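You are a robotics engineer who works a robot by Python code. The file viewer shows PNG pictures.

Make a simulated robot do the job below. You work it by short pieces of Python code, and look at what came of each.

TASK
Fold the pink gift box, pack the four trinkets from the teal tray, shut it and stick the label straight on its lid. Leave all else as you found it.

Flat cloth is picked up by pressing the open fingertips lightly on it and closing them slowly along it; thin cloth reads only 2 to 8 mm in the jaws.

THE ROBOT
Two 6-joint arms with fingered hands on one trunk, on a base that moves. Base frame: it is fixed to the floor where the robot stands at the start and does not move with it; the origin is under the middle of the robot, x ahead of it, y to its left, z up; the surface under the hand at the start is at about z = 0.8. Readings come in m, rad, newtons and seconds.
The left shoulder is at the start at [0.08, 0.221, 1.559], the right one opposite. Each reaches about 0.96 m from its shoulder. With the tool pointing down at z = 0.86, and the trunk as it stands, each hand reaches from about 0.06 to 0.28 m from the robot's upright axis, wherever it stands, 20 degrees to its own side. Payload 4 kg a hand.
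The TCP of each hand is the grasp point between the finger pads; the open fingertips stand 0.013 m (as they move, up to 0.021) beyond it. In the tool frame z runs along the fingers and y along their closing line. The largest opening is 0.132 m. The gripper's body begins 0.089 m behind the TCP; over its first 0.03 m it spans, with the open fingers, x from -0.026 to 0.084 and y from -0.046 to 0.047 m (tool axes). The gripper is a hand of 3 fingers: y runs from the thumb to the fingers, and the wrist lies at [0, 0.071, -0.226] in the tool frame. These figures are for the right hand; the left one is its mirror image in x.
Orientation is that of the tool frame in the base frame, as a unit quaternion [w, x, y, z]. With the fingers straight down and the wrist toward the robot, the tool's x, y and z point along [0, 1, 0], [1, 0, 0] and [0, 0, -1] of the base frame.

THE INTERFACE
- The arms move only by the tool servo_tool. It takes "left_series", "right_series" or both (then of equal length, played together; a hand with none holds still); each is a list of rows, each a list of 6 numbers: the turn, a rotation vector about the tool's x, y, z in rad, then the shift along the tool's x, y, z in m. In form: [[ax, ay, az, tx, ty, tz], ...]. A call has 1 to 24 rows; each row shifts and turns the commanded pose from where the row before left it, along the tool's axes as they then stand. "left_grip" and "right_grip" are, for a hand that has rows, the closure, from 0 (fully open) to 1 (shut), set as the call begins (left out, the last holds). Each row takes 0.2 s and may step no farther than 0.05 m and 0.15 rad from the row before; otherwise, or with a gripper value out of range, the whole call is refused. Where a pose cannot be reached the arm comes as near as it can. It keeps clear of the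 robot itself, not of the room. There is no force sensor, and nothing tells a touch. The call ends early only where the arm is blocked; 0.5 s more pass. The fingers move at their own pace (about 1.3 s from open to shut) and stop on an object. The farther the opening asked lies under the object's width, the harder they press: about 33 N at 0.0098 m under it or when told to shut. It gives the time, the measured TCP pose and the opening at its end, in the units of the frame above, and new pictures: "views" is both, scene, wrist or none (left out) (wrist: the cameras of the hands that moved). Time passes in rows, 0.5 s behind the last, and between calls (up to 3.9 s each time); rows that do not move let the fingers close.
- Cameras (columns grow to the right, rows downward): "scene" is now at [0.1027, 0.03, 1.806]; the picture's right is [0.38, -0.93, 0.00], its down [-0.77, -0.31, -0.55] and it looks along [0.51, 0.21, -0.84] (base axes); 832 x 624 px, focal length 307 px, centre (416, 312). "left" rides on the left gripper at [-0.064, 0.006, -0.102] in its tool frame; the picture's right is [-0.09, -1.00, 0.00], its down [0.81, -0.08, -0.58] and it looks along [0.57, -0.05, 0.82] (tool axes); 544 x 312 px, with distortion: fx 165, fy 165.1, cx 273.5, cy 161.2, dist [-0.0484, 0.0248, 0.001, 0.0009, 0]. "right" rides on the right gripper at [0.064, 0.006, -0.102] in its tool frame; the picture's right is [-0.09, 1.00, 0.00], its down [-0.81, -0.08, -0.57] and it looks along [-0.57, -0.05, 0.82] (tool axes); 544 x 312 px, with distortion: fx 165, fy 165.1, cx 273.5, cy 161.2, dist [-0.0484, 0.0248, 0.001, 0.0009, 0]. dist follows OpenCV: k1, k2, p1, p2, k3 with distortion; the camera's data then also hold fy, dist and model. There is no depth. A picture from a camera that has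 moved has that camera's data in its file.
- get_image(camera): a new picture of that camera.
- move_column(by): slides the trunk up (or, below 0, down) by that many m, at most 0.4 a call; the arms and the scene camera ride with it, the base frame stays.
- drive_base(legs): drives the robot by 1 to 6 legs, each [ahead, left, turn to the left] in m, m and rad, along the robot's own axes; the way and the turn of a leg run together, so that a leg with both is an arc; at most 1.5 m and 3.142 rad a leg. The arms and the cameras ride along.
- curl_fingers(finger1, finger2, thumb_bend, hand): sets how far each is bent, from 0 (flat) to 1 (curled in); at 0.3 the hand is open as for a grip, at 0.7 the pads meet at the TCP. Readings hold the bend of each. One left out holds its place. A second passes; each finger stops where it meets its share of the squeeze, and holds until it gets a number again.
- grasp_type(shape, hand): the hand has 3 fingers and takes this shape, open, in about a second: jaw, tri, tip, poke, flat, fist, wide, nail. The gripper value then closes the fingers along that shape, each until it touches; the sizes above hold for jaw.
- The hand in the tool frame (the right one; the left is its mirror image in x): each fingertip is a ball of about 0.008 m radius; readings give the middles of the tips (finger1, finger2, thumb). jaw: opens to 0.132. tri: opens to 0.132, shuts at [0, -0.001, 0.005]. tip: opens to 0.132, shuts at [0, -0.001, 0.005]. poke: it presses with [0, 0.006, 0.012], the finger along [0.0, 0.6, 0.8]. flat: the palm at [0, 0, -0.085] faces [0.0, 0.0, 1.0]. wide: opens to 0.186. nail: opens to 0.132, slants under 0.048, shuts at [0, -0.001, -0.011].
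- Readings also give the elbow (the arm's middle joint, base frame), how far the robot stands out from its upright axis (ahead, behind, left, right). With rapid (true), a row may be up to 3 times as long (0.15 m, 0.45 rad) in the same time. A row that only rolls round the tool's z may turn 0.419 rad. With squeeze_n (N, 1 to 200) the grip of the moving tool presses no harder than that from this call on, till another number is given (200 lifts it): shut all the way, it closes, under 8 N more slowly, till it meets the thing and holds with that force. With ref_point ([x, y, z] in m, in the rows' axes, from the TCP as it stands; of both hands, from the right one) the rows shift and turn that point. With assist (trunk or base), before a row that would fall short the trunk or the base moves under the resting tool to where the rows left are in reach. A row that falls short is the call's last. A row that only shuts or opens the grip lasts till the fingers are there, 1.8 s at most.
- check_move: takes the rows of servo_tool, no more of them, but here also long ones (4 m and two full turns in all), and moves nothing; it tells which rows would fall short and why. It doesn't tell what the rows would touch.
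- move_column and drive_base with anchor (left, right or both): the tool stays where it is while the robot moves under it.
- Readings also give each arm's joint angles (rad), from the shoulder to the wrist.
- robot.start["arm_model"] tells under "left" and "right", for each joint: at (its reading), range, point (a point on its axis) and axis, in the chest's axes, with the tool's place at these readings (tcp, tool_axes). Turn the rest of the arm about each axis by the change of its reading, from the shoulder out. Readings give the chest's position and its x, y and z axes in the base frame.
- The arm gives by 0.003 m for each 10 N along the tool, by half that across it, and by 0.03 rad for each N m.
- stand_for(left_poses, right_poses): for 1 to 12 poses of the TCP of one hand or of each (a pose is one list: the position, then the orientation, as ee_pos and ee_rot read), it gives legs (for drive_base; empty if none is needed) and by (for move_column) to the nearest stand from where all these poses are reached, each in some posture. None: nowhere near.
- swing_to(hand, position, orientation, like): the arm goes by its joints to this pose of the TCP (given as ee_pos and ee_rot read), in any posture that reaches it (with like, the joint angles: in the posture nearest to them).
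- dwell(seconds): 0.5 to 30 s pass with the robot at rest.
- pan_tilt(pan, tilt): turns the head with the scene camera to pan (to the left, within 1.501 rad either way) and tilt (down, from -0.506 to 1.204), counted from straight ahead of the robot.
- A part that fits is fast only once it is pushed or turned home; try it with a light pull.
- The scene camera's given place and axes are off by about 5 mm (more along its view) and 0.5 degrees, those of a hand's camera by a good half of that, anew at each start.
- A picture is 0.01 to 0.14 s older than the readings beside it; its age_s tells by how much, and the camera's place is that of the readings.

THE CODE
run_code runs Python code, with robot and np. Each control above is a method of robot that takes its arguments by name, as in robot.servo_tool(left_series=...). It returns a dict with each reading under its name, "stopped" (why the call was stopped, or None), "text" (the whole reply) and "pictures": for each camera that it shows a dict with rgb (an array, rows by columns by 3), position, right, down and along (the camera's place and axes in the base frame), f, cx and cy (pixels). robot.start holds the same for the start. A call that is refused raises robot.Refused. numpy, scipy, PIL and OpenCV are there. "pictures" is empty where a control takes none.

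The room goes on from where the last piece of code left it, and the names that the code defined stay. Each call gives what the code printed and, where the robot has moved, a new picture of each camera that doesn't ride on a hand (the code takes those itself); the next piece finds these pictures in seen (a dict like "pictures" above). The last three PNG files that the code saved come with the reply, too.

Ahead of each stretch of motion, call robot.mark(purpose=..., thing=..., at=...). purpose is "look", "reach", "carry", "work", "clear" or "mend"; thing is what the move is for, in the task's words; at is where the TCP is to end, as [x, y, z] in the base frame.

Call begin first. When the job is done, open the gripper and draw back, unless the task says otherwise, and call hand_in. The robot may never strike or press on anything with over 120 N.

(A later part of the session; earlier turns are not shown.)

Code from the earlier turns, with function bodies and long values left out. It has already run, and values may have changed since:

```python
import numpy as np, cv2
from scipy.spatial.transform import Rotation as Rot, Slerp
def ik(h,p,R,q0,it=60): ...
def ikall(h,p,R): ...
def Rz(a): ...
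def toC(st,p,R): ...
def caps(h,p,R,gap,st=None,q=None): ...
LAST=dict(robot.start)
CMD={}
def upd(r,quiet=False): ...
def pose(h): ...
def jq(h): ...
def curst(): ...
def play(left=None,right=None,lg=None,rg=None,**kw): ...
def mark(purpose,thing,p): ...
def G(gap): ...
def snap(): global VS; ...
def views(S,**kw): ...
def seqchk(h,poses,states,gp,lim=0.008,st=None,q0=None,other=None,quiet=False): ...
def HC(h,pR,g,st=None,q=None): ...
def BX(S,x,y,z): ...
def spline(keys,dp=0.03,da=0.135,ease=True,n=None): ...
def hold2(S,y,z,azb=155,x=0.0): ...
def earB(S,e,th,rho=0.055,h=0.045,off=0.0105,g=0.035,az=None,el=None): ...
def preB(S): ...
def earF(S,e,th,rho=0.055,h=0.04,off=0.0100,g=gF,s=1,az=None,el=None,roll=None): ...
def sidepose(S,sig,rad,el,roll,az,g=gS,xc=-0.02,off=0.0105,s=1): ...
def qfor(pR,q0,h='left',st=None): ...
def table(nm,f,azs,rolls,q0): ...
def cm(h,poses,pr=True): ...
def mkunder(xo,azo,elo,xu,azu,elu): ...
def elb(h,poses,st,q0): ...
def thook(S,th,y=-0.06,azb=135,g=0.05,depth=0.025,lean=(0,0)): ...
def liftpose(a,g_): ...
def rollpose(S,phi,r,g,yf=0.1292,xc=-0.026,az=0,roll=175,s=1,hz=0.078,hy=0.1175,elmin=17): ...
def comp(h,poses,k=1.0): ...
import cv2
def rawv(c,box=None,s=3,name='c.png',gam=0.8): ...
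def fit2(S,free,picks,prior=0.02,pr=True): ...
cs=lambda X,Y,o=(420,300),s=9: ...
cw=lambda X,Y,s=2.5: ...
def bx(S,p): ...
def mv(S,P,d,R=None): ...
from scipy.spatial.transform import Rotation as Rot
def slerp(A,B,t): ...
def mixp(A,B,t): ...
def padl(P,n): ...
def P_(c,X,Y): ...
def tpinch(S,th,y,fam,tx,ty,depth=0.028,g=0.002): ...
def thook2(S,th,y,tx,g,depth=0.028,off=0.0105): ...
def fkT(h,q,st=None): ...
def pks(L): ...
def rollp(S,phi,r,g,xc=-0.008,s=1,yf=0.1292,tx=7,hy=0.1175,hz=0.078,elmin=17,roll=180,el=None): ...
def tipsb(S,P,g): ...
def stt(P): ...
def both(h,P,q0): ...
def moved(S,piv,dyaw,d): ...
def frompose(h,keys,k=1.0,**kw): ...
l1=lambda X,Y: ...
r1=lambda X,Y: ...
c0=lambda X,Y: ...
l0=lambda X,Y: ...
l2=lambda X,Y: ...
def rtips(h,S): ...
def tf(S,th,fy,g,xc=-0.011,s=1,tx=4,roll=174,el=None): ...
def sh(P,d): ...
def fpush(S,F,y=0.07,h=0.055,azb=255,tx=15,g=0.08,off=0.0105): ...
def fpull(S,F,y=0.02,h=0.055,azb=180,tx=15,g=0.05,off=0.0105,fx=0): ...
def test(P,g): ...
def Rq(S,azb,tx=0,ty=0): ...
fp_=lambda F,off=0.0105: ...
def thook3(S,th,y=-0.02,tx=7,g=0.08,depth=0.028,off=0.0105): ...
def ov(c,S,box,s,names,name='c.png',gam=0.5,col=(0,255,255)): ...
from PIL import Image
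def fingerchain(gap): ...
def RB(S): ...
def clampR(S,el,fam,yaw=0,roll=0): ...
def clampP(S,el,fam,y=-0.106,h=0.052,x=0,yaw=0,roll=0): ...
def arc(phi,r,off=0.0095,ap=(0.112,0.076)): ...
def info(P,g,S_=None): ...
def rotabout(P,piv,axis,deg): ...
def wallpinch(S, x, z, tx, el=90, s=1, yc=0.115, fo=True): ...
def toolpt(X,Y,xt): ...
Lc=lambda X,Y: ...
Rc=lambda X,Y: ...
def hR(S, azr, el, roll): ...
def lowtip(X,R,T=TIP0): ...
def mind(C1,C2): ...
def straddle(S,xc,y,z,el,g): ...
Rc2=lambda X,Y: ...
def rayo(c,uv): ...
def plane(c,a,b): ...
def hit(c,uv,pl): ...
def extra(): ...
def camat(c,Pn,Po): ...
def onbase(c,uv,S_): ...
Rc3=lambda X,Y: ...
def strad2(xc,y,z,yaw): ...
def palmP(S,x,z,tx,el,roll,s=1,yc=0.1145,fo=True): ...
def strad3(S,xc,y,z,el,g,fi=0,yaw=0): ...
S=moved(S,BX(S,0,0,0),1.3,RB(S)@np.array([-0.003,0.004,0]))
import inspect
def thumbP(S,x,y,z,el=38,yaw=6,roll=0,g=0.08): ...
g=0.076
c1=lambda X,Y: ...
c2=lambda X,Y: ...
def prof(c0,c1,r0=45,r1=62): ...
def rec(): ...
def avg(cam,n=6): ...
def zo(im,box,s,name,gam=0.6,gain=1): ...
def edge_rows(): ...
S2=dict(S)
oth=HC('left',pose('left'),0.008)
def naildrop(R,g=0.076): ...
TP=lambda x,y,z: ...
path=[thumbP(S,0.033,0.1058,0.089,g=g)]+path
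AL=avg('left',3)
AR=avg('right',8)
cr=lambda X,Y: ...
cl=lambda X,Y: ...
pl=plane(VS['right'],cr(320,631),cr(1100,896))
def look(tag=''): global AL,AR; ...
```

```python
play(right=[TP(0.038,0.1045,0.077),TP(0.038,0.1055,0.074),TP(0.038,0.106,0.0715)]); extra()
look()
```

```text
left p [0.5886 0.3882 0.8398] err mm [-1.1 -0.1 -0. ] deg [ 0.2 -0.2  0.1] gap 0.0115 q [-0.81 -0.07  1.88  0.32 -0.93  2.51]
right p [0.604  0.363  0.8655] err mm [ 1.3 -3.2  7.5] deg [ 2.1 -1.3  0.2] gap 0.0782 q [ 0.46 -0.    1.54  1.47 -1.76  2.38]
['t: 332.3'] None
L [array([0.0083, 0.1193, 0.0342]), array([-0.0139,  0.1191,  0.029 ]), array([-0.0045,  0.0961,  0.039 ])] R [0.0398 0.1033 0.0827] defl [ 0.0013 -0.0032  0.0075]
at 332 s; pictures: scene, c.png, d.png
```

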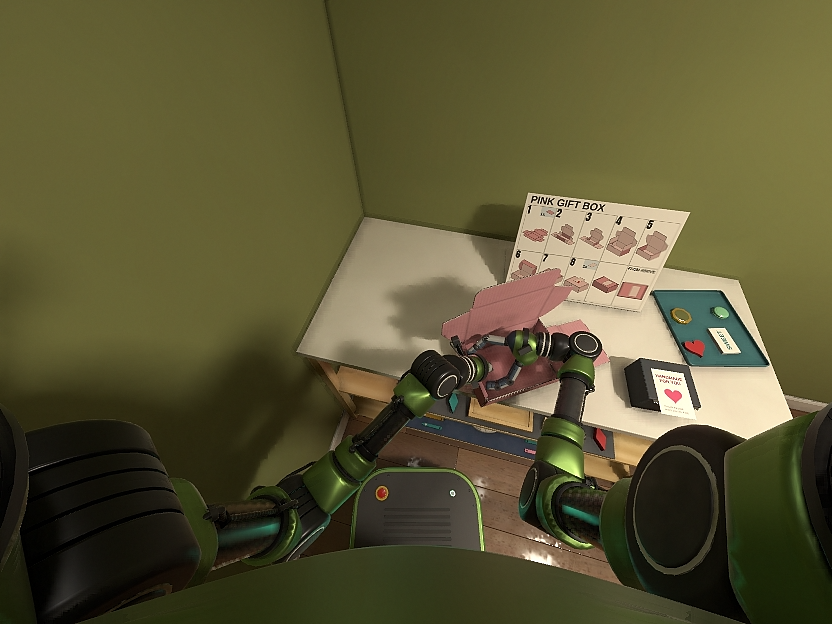

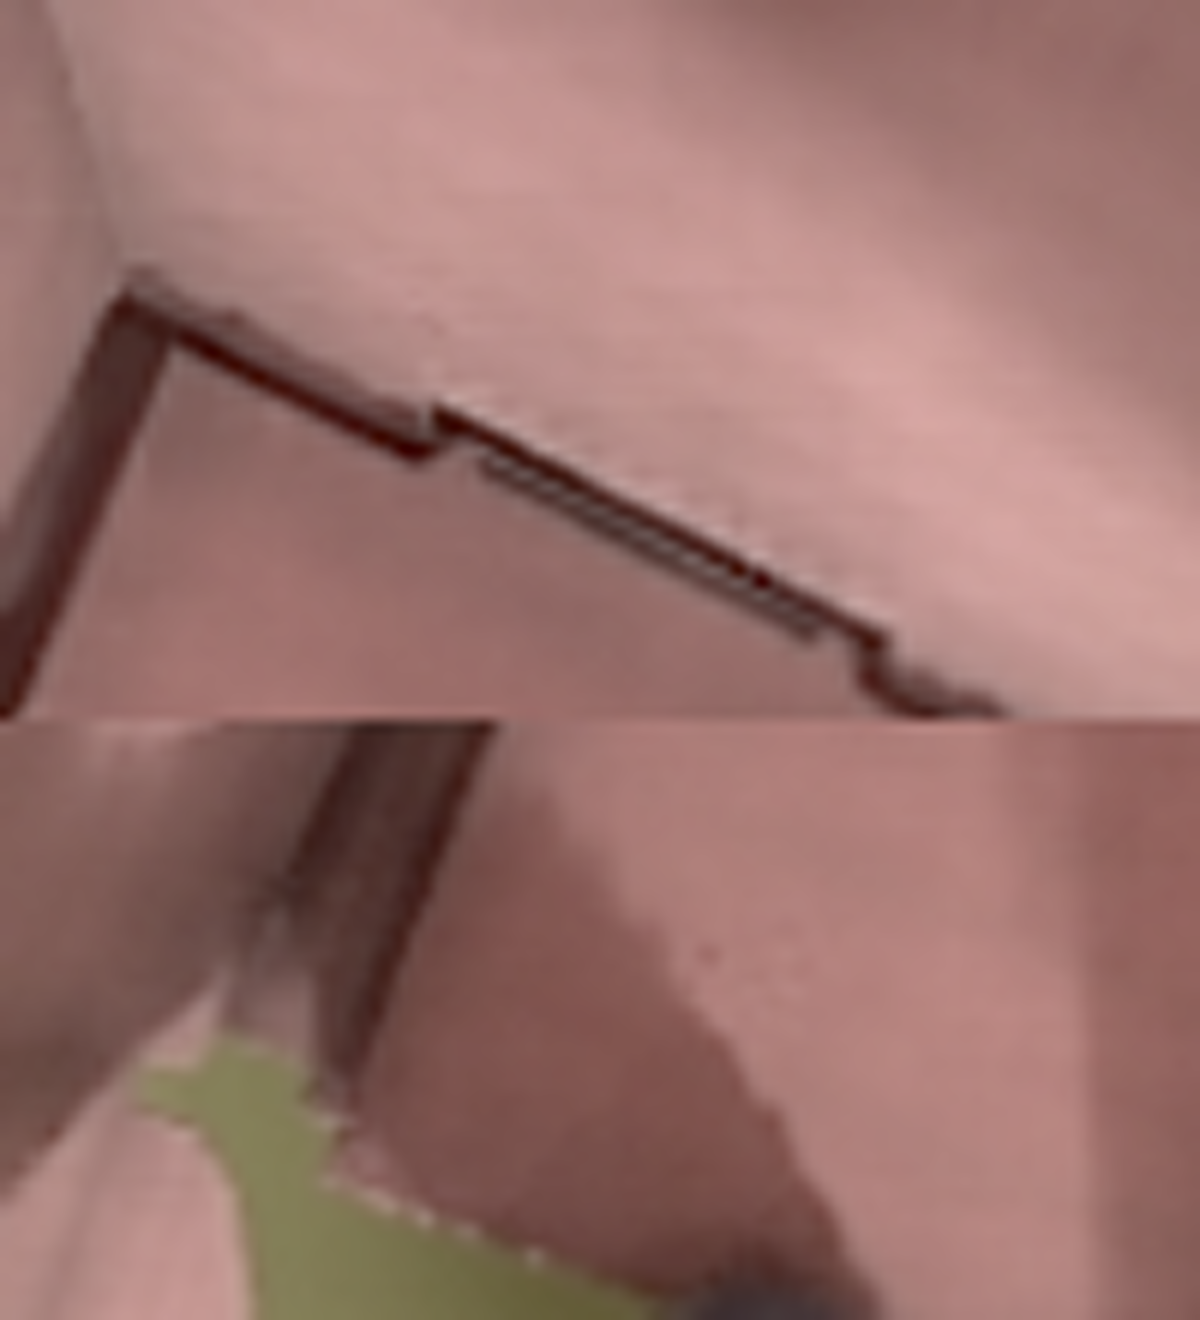

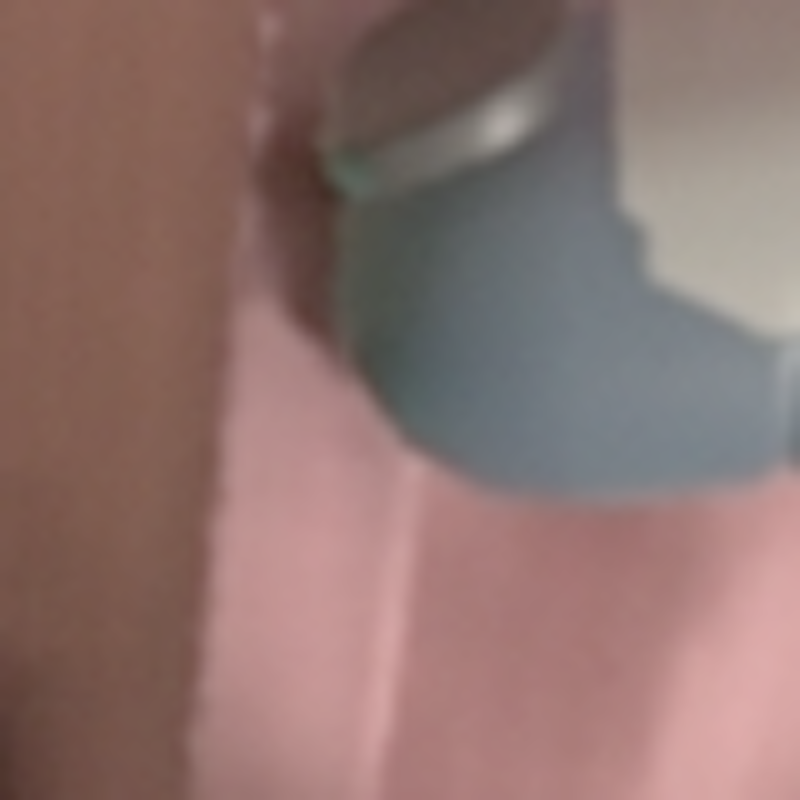

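```python
r=robot.curl_fingers(thumb_bend=0.595,hand='left'); upd(r); extra()
look(); print(LAST['left_bend'])
import shutil; shutil.copy('c.png','e.png')
play(right=[TP(0.038,0.1055,0.076),TP(0.038,0.105,0.079),TP(0.038,0.1045,0.0805),TP(0.038,0.104,0.082)]); extra()
look(); print(LAST['left_bend'])
```

```text
['t: 333.3'] None
L [array([0.008 , 0.1198, 0.0338]), array([-0.0152,  0.1201,  0.0299]), array([-0.0048,  0.0883,  0.0405])] R [0.0388 0.1037 0.0814] defl [ 0.0013 -0.0023  0.0076]
[0.71, 0.71, 0.57]
left p [0.589  0.388  0.8401] err mm [-0.7 -0.3  0.3] deg [ 0.1 -0.2  0. ] gap 0.0197 q [-0.81 -0.07  1.88  0.32 -0.93  2.52]
right p [0.6071 0.3653 0.8708] err mm [3.3 0.7 2.3] deg [ 0.6 -0.5 -0.2] gap 0.074 q [ 0.45 -0.    1.57  1.45 -1.75  2.42]
['t: 334.7'] None
L [array([0.0095, 0.1196, 0.0349]), array([-0.0147,  0.1199,  0.0297]), array([-0.0044,  0.088 ,  0.0403])] R [0.0384 0.1026 0.0834] defl [0.0033 0.0007 0.0023]
[0.71, 0.72, 0.57]
at 335 s; pictures: scene, e.png, c.png, d.png
```

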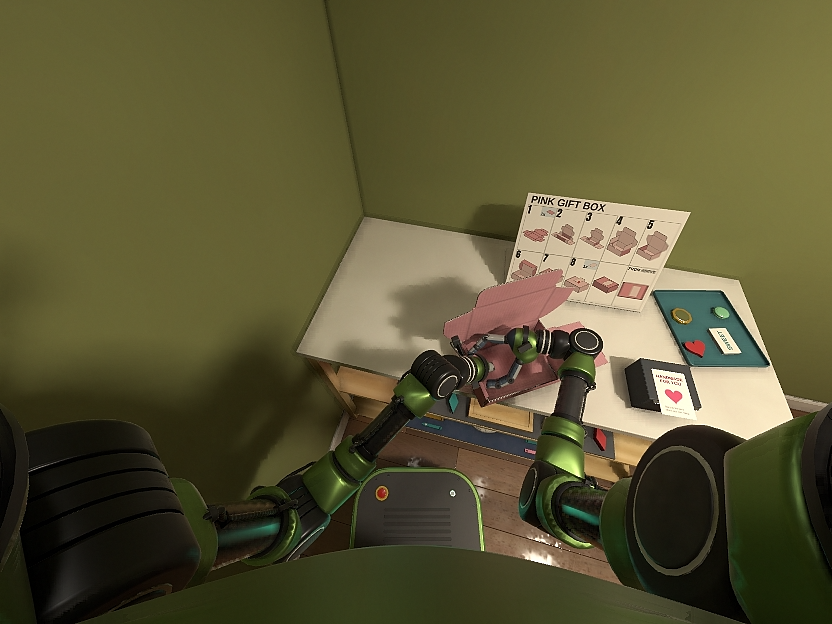

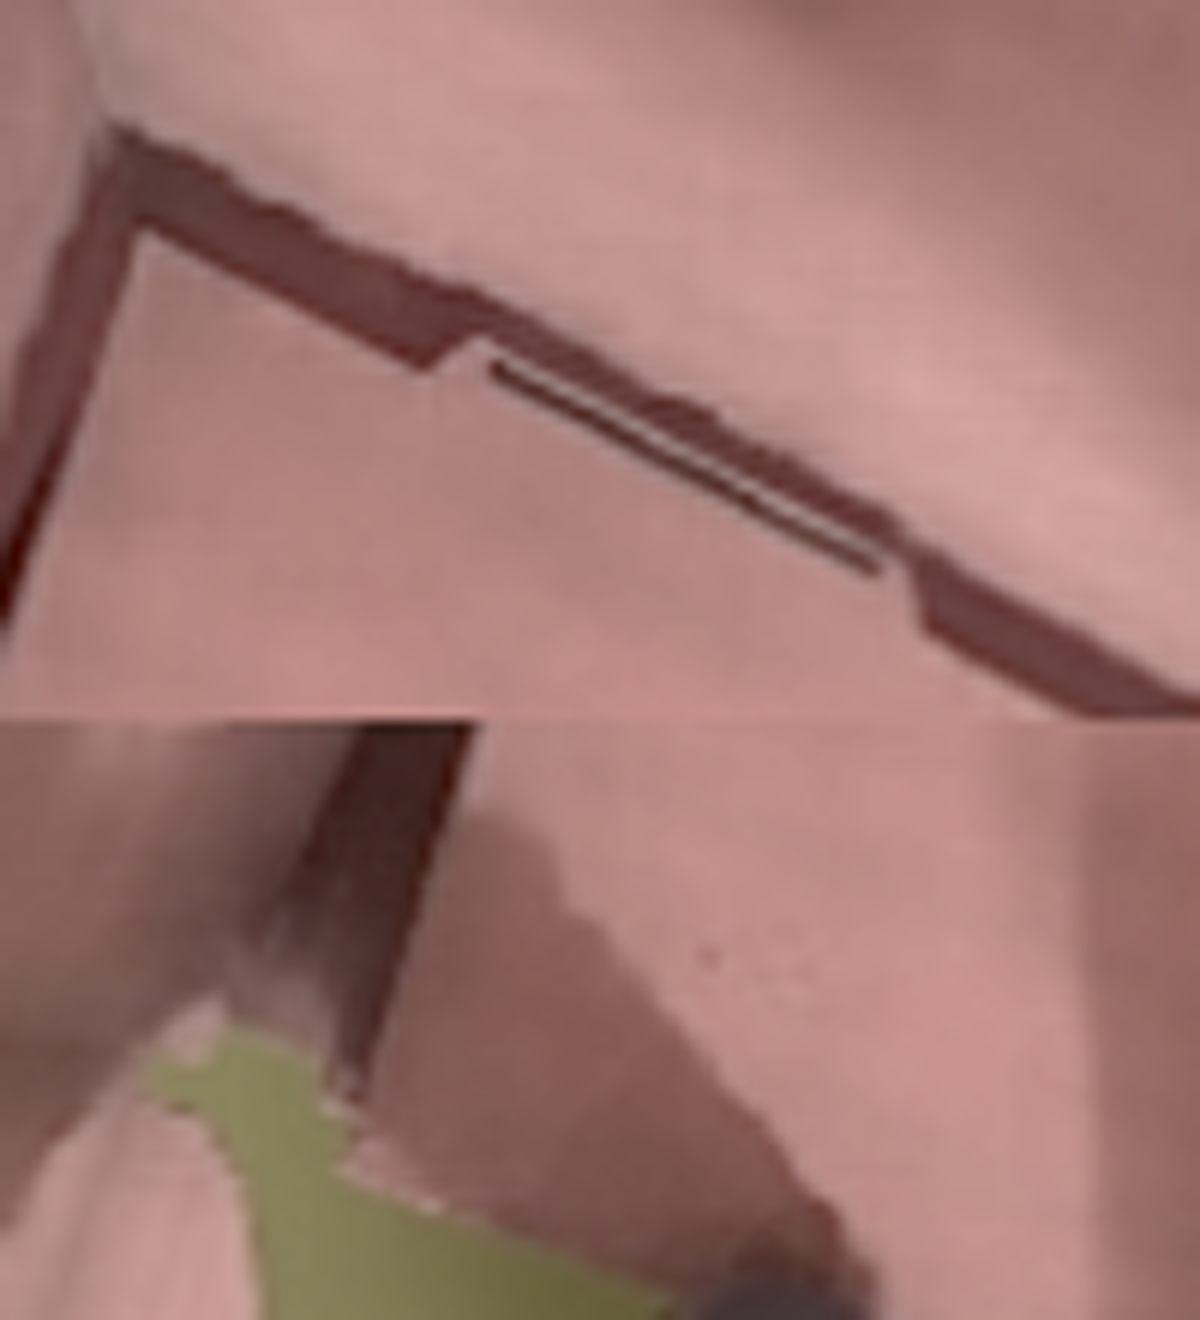

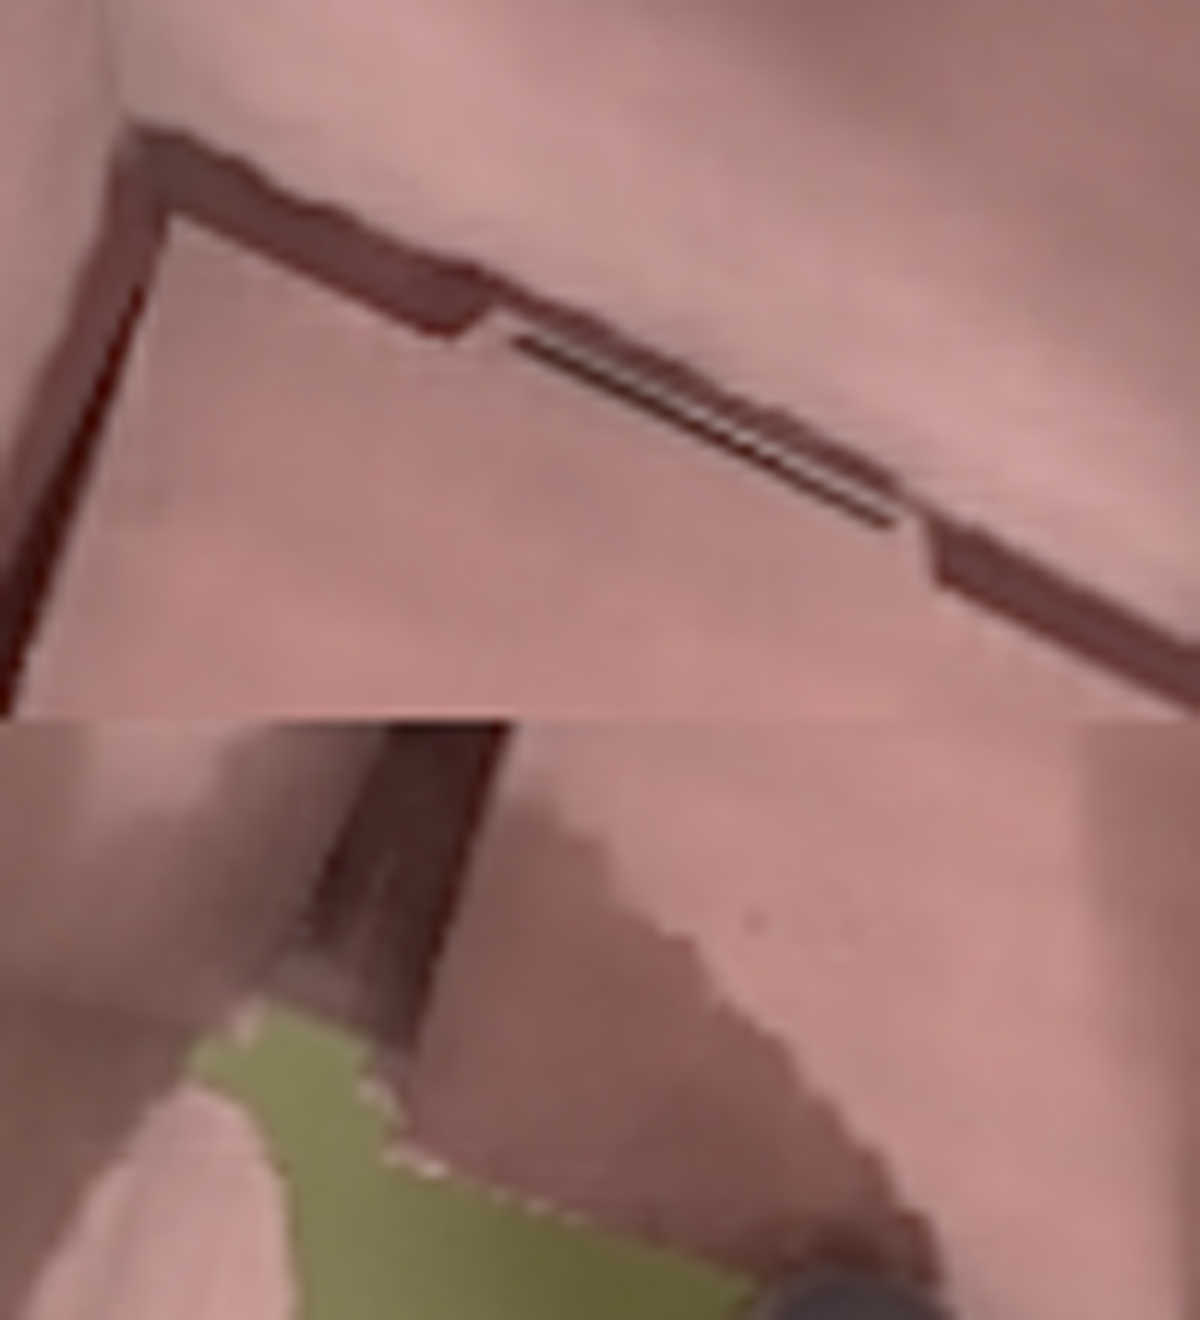

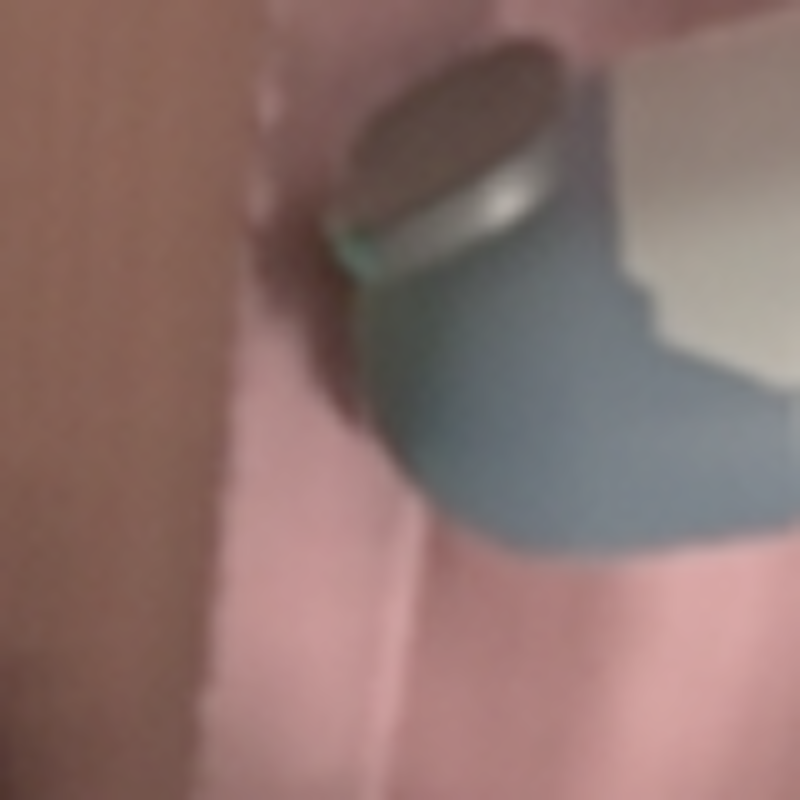

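```python
def clampLR(S,el,fam,yaw=0,roll=0):
    e=np.radians(el)
    z=np.array([0,-np.cos(e),-np.sin(e)]); y=np.array([1.,0,0])*(1 if fam==0 else -1); x=np.cross(y,z)
    R=np.stack([x,y,z],1)@Rot.from_euler('z',roll,degrees=True).as_matrix()
    return RB(S)@Rot.from_euler('z',yaw,degrees=True).as_matrix()@R
def clampL(S,el,fam,y=0.102,h=0.046,x=0,yaw=0,roll=0): return (BX(S,x,y,h),clampLR(S,el,fam,yaw,roll))
S2=dict(S); d=Rz(S['yaw'])@np.array([-0.006,-0.0075,0]); S2['u']+=d[0]; S2['v']+=d[1]; S2.update(F=87,B=86,tL=72,IL=105,lid=2)
views(S2)
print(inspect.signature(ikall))
st=curst()
for fam in (0,1):
    for el in (10,20,35,50):
        P=clampL(S2,el,fam)
        q,e=ik('left',*toC(st,*P),jq('left'))[:2]
        print(fam,el,np.round(q,2),round(e,4), [np.round(x,2).tolist() if not isinstance(x,tuple) else np.round(x[0],2).tolist() for x in ikall('left',*toC(st,*P))])
```

```text
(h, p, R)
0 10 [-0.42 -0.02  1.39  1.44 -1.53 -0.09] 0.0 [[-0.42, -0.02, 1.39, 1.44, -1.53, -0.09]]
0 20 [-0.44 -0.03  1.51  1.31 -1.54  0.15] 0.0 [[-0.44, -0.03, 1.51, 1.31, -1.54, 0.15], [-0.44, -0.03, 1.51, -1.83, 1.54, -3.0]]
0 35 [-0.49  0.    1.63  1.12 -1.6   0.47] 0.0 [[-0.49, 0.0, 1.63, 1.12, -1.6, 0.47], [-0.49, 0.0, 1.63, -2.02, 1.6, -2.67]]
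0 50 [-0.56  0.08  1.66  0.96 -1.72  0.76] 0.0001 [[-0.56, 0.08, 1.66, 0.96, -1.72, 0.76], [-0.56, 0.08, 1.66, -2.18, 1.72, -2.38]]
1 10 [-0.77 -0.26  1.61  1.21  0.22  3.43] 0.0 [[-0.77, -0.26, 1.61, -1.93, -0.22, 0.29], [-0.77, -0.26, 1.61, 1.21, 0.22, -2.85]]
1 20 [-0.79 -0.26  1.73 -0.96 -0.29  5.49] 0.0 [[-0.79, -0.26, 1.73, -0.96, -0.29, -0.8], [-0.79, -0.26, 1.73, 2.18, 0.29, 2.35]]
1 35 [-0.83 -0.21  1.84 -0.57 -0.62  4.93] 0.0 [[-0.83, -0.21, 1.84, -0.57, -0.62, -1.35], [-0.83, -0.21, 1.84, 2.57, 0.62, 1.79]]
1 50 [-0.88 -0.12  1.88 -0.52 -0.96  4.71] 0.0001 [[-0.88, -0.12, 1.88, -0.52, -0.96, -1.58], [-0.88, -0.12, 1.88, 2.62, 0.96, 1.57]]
at 335 s; pictures: a.png, b.png
```

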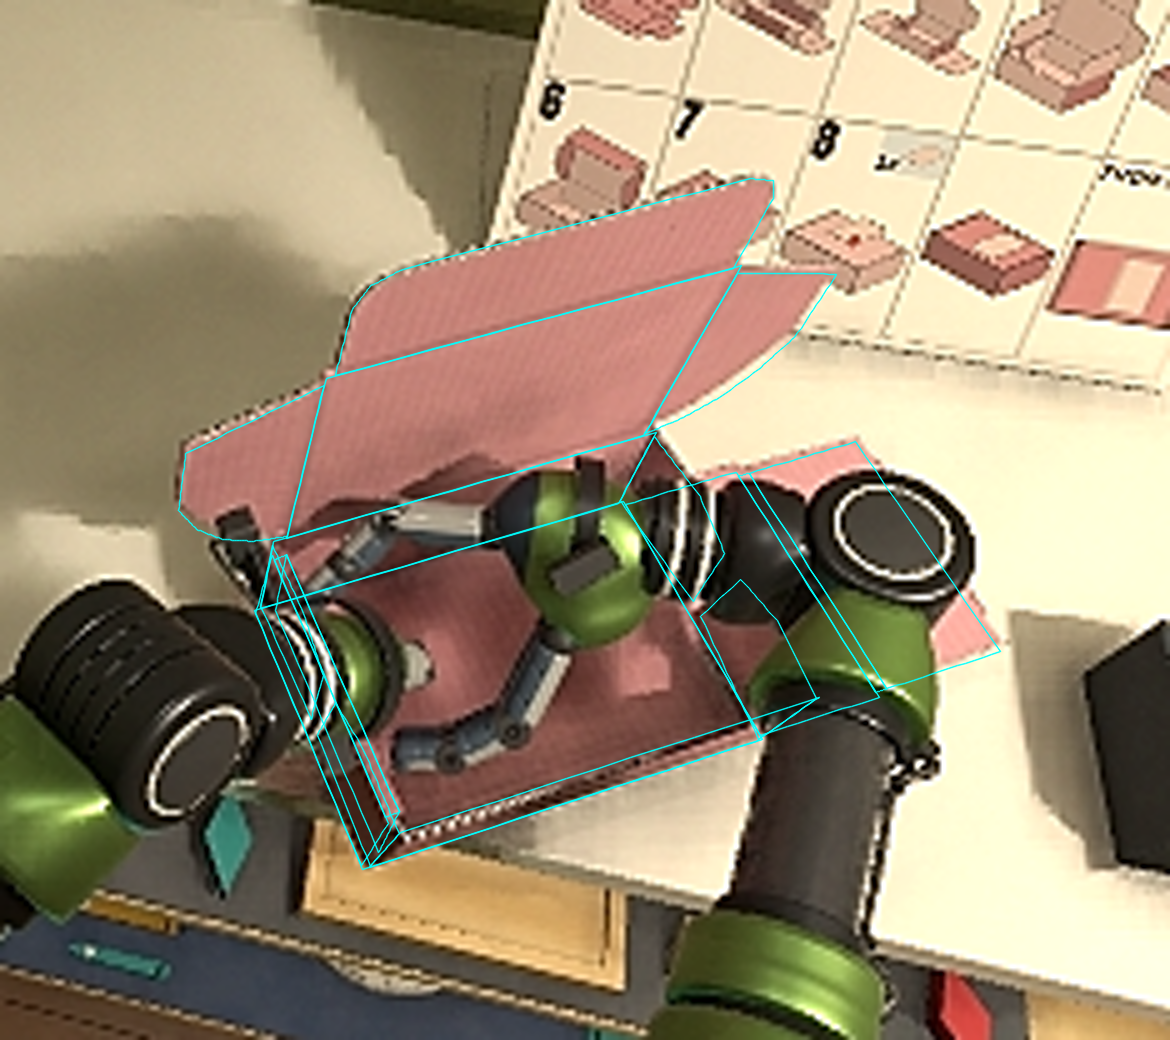

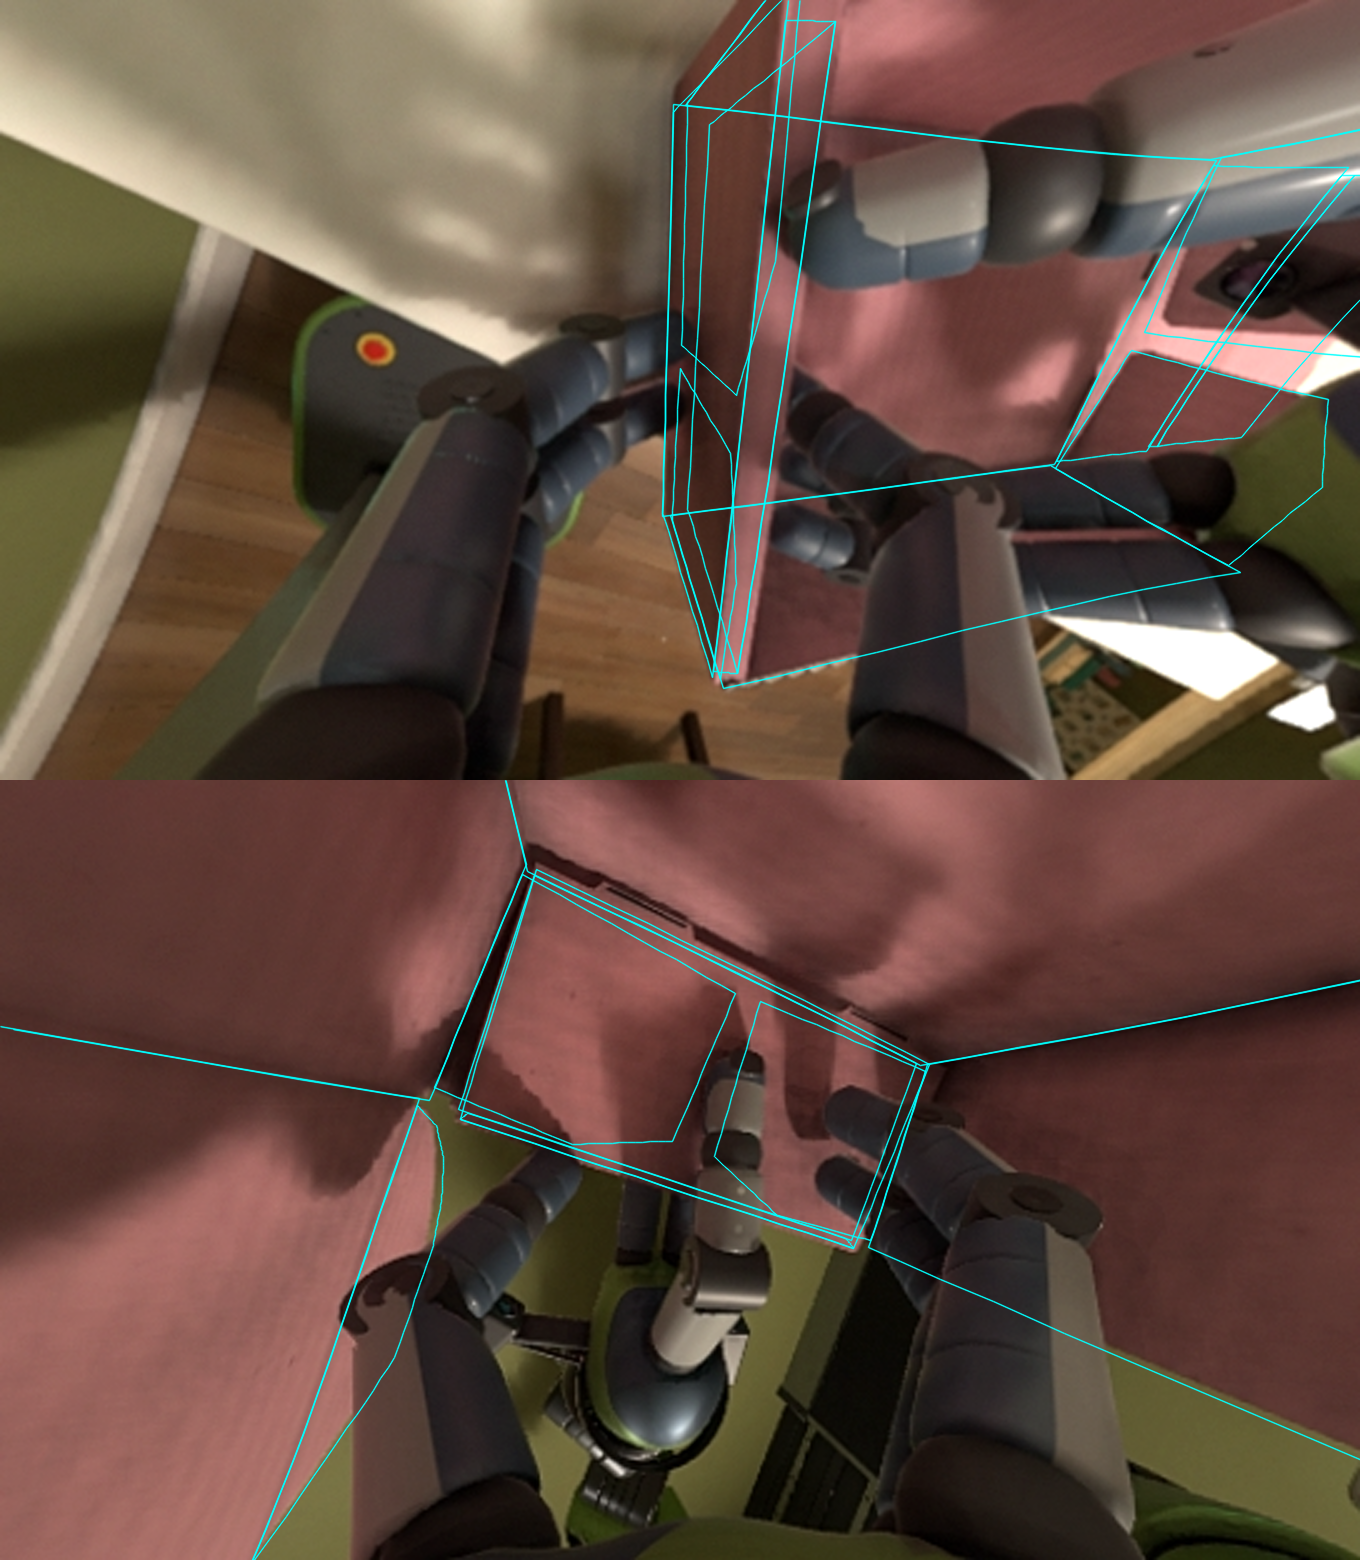

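```python
TQ=lambda y,z,yaw,x=0.038: thumbP(S,x,y,z,el=30,yaw=yaw,roll=-27,g=g)
PR=TQ(0.104,0.0812,-2.5)
print(tipsb(S,PR,g))
def nailext(R,dirv,sy=1): return max((R@np.array([s*0.0055,sy*0.0051,0.009]))@dirv for s in(1,-1))
print('nail ext',nailext(PR[1],RB(S)[:,1]))
seqchk('right',[PR],[S2],[g],lim=0.006,other=HC('left',pose('left'),0.04))
L0=(pose('left')[0],CMD['left'][1])
L1=(L0[0]-L0[1][:,2]*0.06,L0[1])
Rc_=clampLR(S2,22,0)
sl=Slerp([0,1],Rot.from_matrix([L0[1],Rc_]))
L2=(BX(S2,-0.025,0.165,0.112),sl(0.25).as_matrix())
L3=(BX(S2,-0.01,0.205,0.085),sl(0.75).as_matrix())
L4=(BX(S2,0.0,0.195,0.056),Rc_)
LA=spline([L0,L1],dp=0.025); LB=spline([L0,L1,L2,L3,L4],dp=0.03)
othR=HC('right',PR,g)
seqchk('left',LB,[S2]*len(LB),[0.04]*len(LB),lim=0.008,other=othR)
LC=spline([L4,clampL(S2,22,0,y=0.103,h=0.046)],dp=0.03)
seqchk('left',[L4]+LC,[S2]*(len(LC)+1),[0.18]*(len(LC)+1),lim=0.008,other=othR,q0=ik('left',*toC(curst(),*L4),np.array([-0.44,-0.03,1.51,1.31,-1.54,0.15]))[0])
seqchk('left',LC[-1:],[S2],[0.156],lim=0.008,other=othR,q0=np.array([-0.44,-0.03,1.51,1.31,-1.54,0.15]))
cm('left',LB+LC)
q=ik('left',*toC(curst(),*L4),np.array([-0.44,-0.03,1.51,1.31,-1.54,0.15]))[0]
C=caps('left',*L4,0.18,curst(),q); print([(c[0],np.round(c[1],3),np.round(c[2],3)) for c in C if c[0] in('elbow','fore','wrist','upper')] if isinstance(C,list) else C.keys())
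```

```text
[array([-0.0405,  0.0818,  0.0349]), array([-0.0509,  0.093 ,  0.0534]), array([0.038 , 0.104 , 0.0812])]
nail ext 0.00938529980188017
right 1 rows; ikerr 0.0000 margin [1.4  1.09 0.94 1.43 0.34 0.56] max step 0.00 other (np.float64(0.021), 'f12', 'th2', 0) q end [ 0.46 -0.06  1.62  1.44 -1.67  2.44]
    ('f22', 'IL') rows 0-0 min -0.7 mm at 0
    ('th2', 'eBL') rows 0-0 min -0.7 mm at 0
    ('th2', 'SL') rows 0-0 min 0.4 mm at 0
    ('th2', 'tL') rows 0-0 min -7.2 mm at 0
    ('th2', 'IL') rows 0-0 min -4.9 mm at 0
left 16 rows; ikerr 0.0001 margin [1.06 0.79 0.37 1.57 0.24 0.43] max step 0.24 other (np.float64(0.024), 'th2', 'f12', 0) q end [-0.22 -0.18  1.71  1.27 -1.76  0.15]
    ('th2', 'IL') rows 0-1 min 0.3 mm at 1
    ('th2', 'tL') rows 1-1 min 2.4 mm at 1
left 5 rows; ikerr 0.0000 margin [1.42 0.97 0.86 1.58 0.24 2.81] max step 0.07 other (np.float64(0.03), 'f10', 'th2', 4) q end [-0.44 -0.03  1.53  1.28 -1.55  0.19]
    ('f12', 'B') rows 3-4 min 1.6 mm at 4
    ('f11', 'B') rows 4-4 min 5.4 mm at 4
    ('f11', 'eBL') rows 4-4 min 3.9 mm at 4
    ('f11', 'SL') rows 4-4 min 6.4 mm at 4
    ('f11', 'dL') rows 4-4 min 3.5 mm at 4
    ('f12', 'eBL') rows 4-4 min 3.1 mm at 4
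    ('f12', 'dL') rows 4-4 min 5.7 mm at 4
    ('f22', 'B') rows 4-4 min 6.7 mm at 4
    ('th2', 'F') rows 4-4 min 5.0 mm at 4
    ('th2', 'eFL') rows 4-4 min 6.6 mm at 4
left 1 rows; ikerr 0.0000 margin [1.42 1.12 1.03 1.58 0.46 2.81] max step 0.00 other (np.float64(0.023), 'f11', 'th2', 0) q end [-0.44 -0.03  1.53  1.28 -1.55  0.19]
    ('f11', 'B') rows 0-0 min -1.5 mm at 0
    ('f11', 'eBL') rows 0-0 min -4.5 mm at 0
    ('f11', 'SL') rows 0-0 min -2.3 mm at 0
    ('f11', 'tL') rows 0-0 min 3.6 mm at 0
    ('f11', 'IL') rows 0-0 min 5.9 mm at 0
    ('f11', 'dL') rows 0-0 min 4.2 mm at 0
    ('f12', 'B') rows 0-0 min -8.0 mm at 0
    ('f12', 'lid') rows 0-0 min 5.1 mm at 0
    ('f12', 'eBL') rows 0-0 min -6.3 mm at 0
    ('f12', 'SL') rows 0-0 min -0.7 mm at 0
    ('f12', 'tL') rows 0-0 min 5.6 mm at 0
    ('f12', 'IL') rows 0-0 min 4.0 mm at 0
    ('f12', 'dL') rows 0-0 min 5.9 mm at 0
    ('f21', 'B') rows 0-0 min 7.5 mm at 0
    ('f21', 'eBL') rows 0-0 min 4.6 mm at 0
    ('f21', 'SL') rows 0-0 min 3.1 mm at 0
    ('f22', 'B') rows 0-0 min -5.6 mm at 0
    ('f22', 'eBL') rows 0-0 min -3.2 mm at 0
    ('f22', 'SL') rows 0-0 min 0.8 mm at 0
    ('f22', 'IL') rows 0-0 min 5.5 mm at 0
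    ('th1', 'F') rows 0-0 min 3.0 mm at 0
    ('th1', 'eFL') rows 0-0 min 0.3 mm at 0
    ('th1', 'SL') rows 0-0 min -0.2 mm at 0
    ('th2', 'F') rows 0-0 min -6.4 mm at 0
    ('th2', 'eFL') rows 0-0 min -4.0 mm at 0
    ('th2', 'SL') rows 0-0 min 0.0 mm at 0
    ('th2', 'IL') rows 0-0 min 4.7 mm at 0
   CM: every row is in reach
[('wrist', array([0.504, 0.665, 0.944]), array([0.504, 0.665, 0.944])), ('fore', array([0.504, 0.665, 0.944]), array([0.164, 0.659, 0.995])), ('elbow', array([0.164, 0.659, 0.995]), array([0.164, 0.659, 0.995])), ('upper', array([0.164, 0.659, 0.995]), array([0.193, 0.659, 1.371]))]
at 335 s; pictures: scene
```

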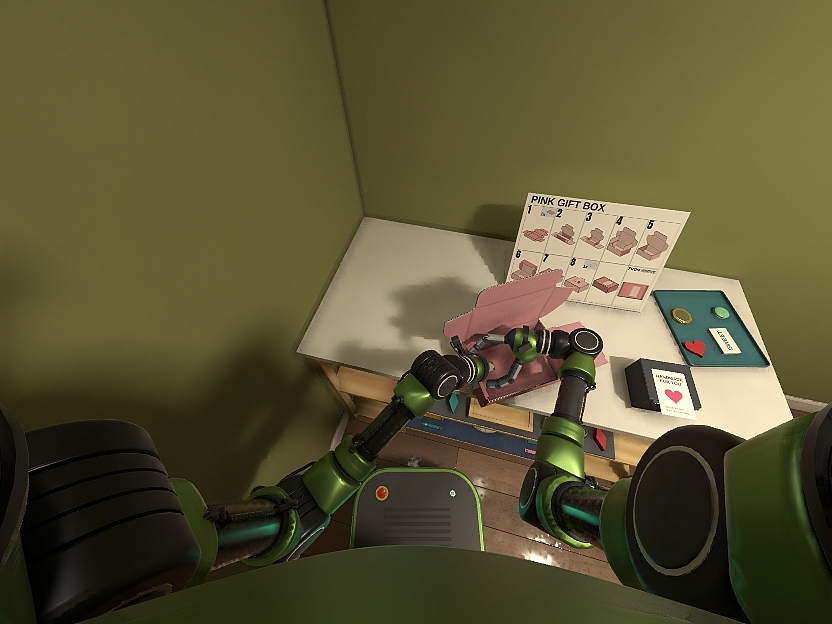

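```python
L1=(L0[0]+np.array([0,0,0.058])+RB(S)@np.array([-0.008,0.0,0]),L0[1])
L4=(BX(S2,0.0,0.195,0.054),Rc_)
LB=[L0]+spline([L0,L1,L2,L3,L4],dp=0.03)
seqchk('left',LB,[S2]*len(LB),[0.045]*len(LB),lim=0.008,other=othR)
RBp=padl([TQ(0.104,0.0815,0.5),PR],len(LB))
mark('mend','long walls of the pink gift box',L4[0])
play(left=LB,right=RBp,lg=G(0.045)); extra()
look(); views(S2)
```

```text
left 17 rows; ikerr 0.0001 margin [1.05 0.79 0.37 1.57 0.24 0.42] max step 0.24 other (np.float64(0.021), 'th2', 'f12', 0) q end [-0.22 -0.18  1.7   1.27 -1.76  0.15]
    ('th2', 'IL') rows 0-0 min 7.0 mm at 0
left p [0.5483 0.4487 0.8578] err mm [-2.  -0.1  0.8] deg [-0.  -0.2  0.1] gap 0.0453 q [-0.24 -0.19  1.72  1.27 -1.75  0.15]
right p [0.6008 0.3662 0.8702] err mm [ 0.2 -1.1  2.5] deg [ 0.2 -0.3  0.4] gap 0.0776 q [ 0.48 -0.06  1.63  1.44 -1.69  2.44]
['t: 338.9'] None
L [array([0.0241, 0.1799, 0.0644]), array([0.0226, 0.1871, 0.0418]), array([-0.0392,  0.185 ,  0.0531])] R [0.0384 0.1035 0.0839] defl [ 0.0002 -0.0011  0.0025]
at 339 s; pictures: scene, d.png, a.png, b.png
```

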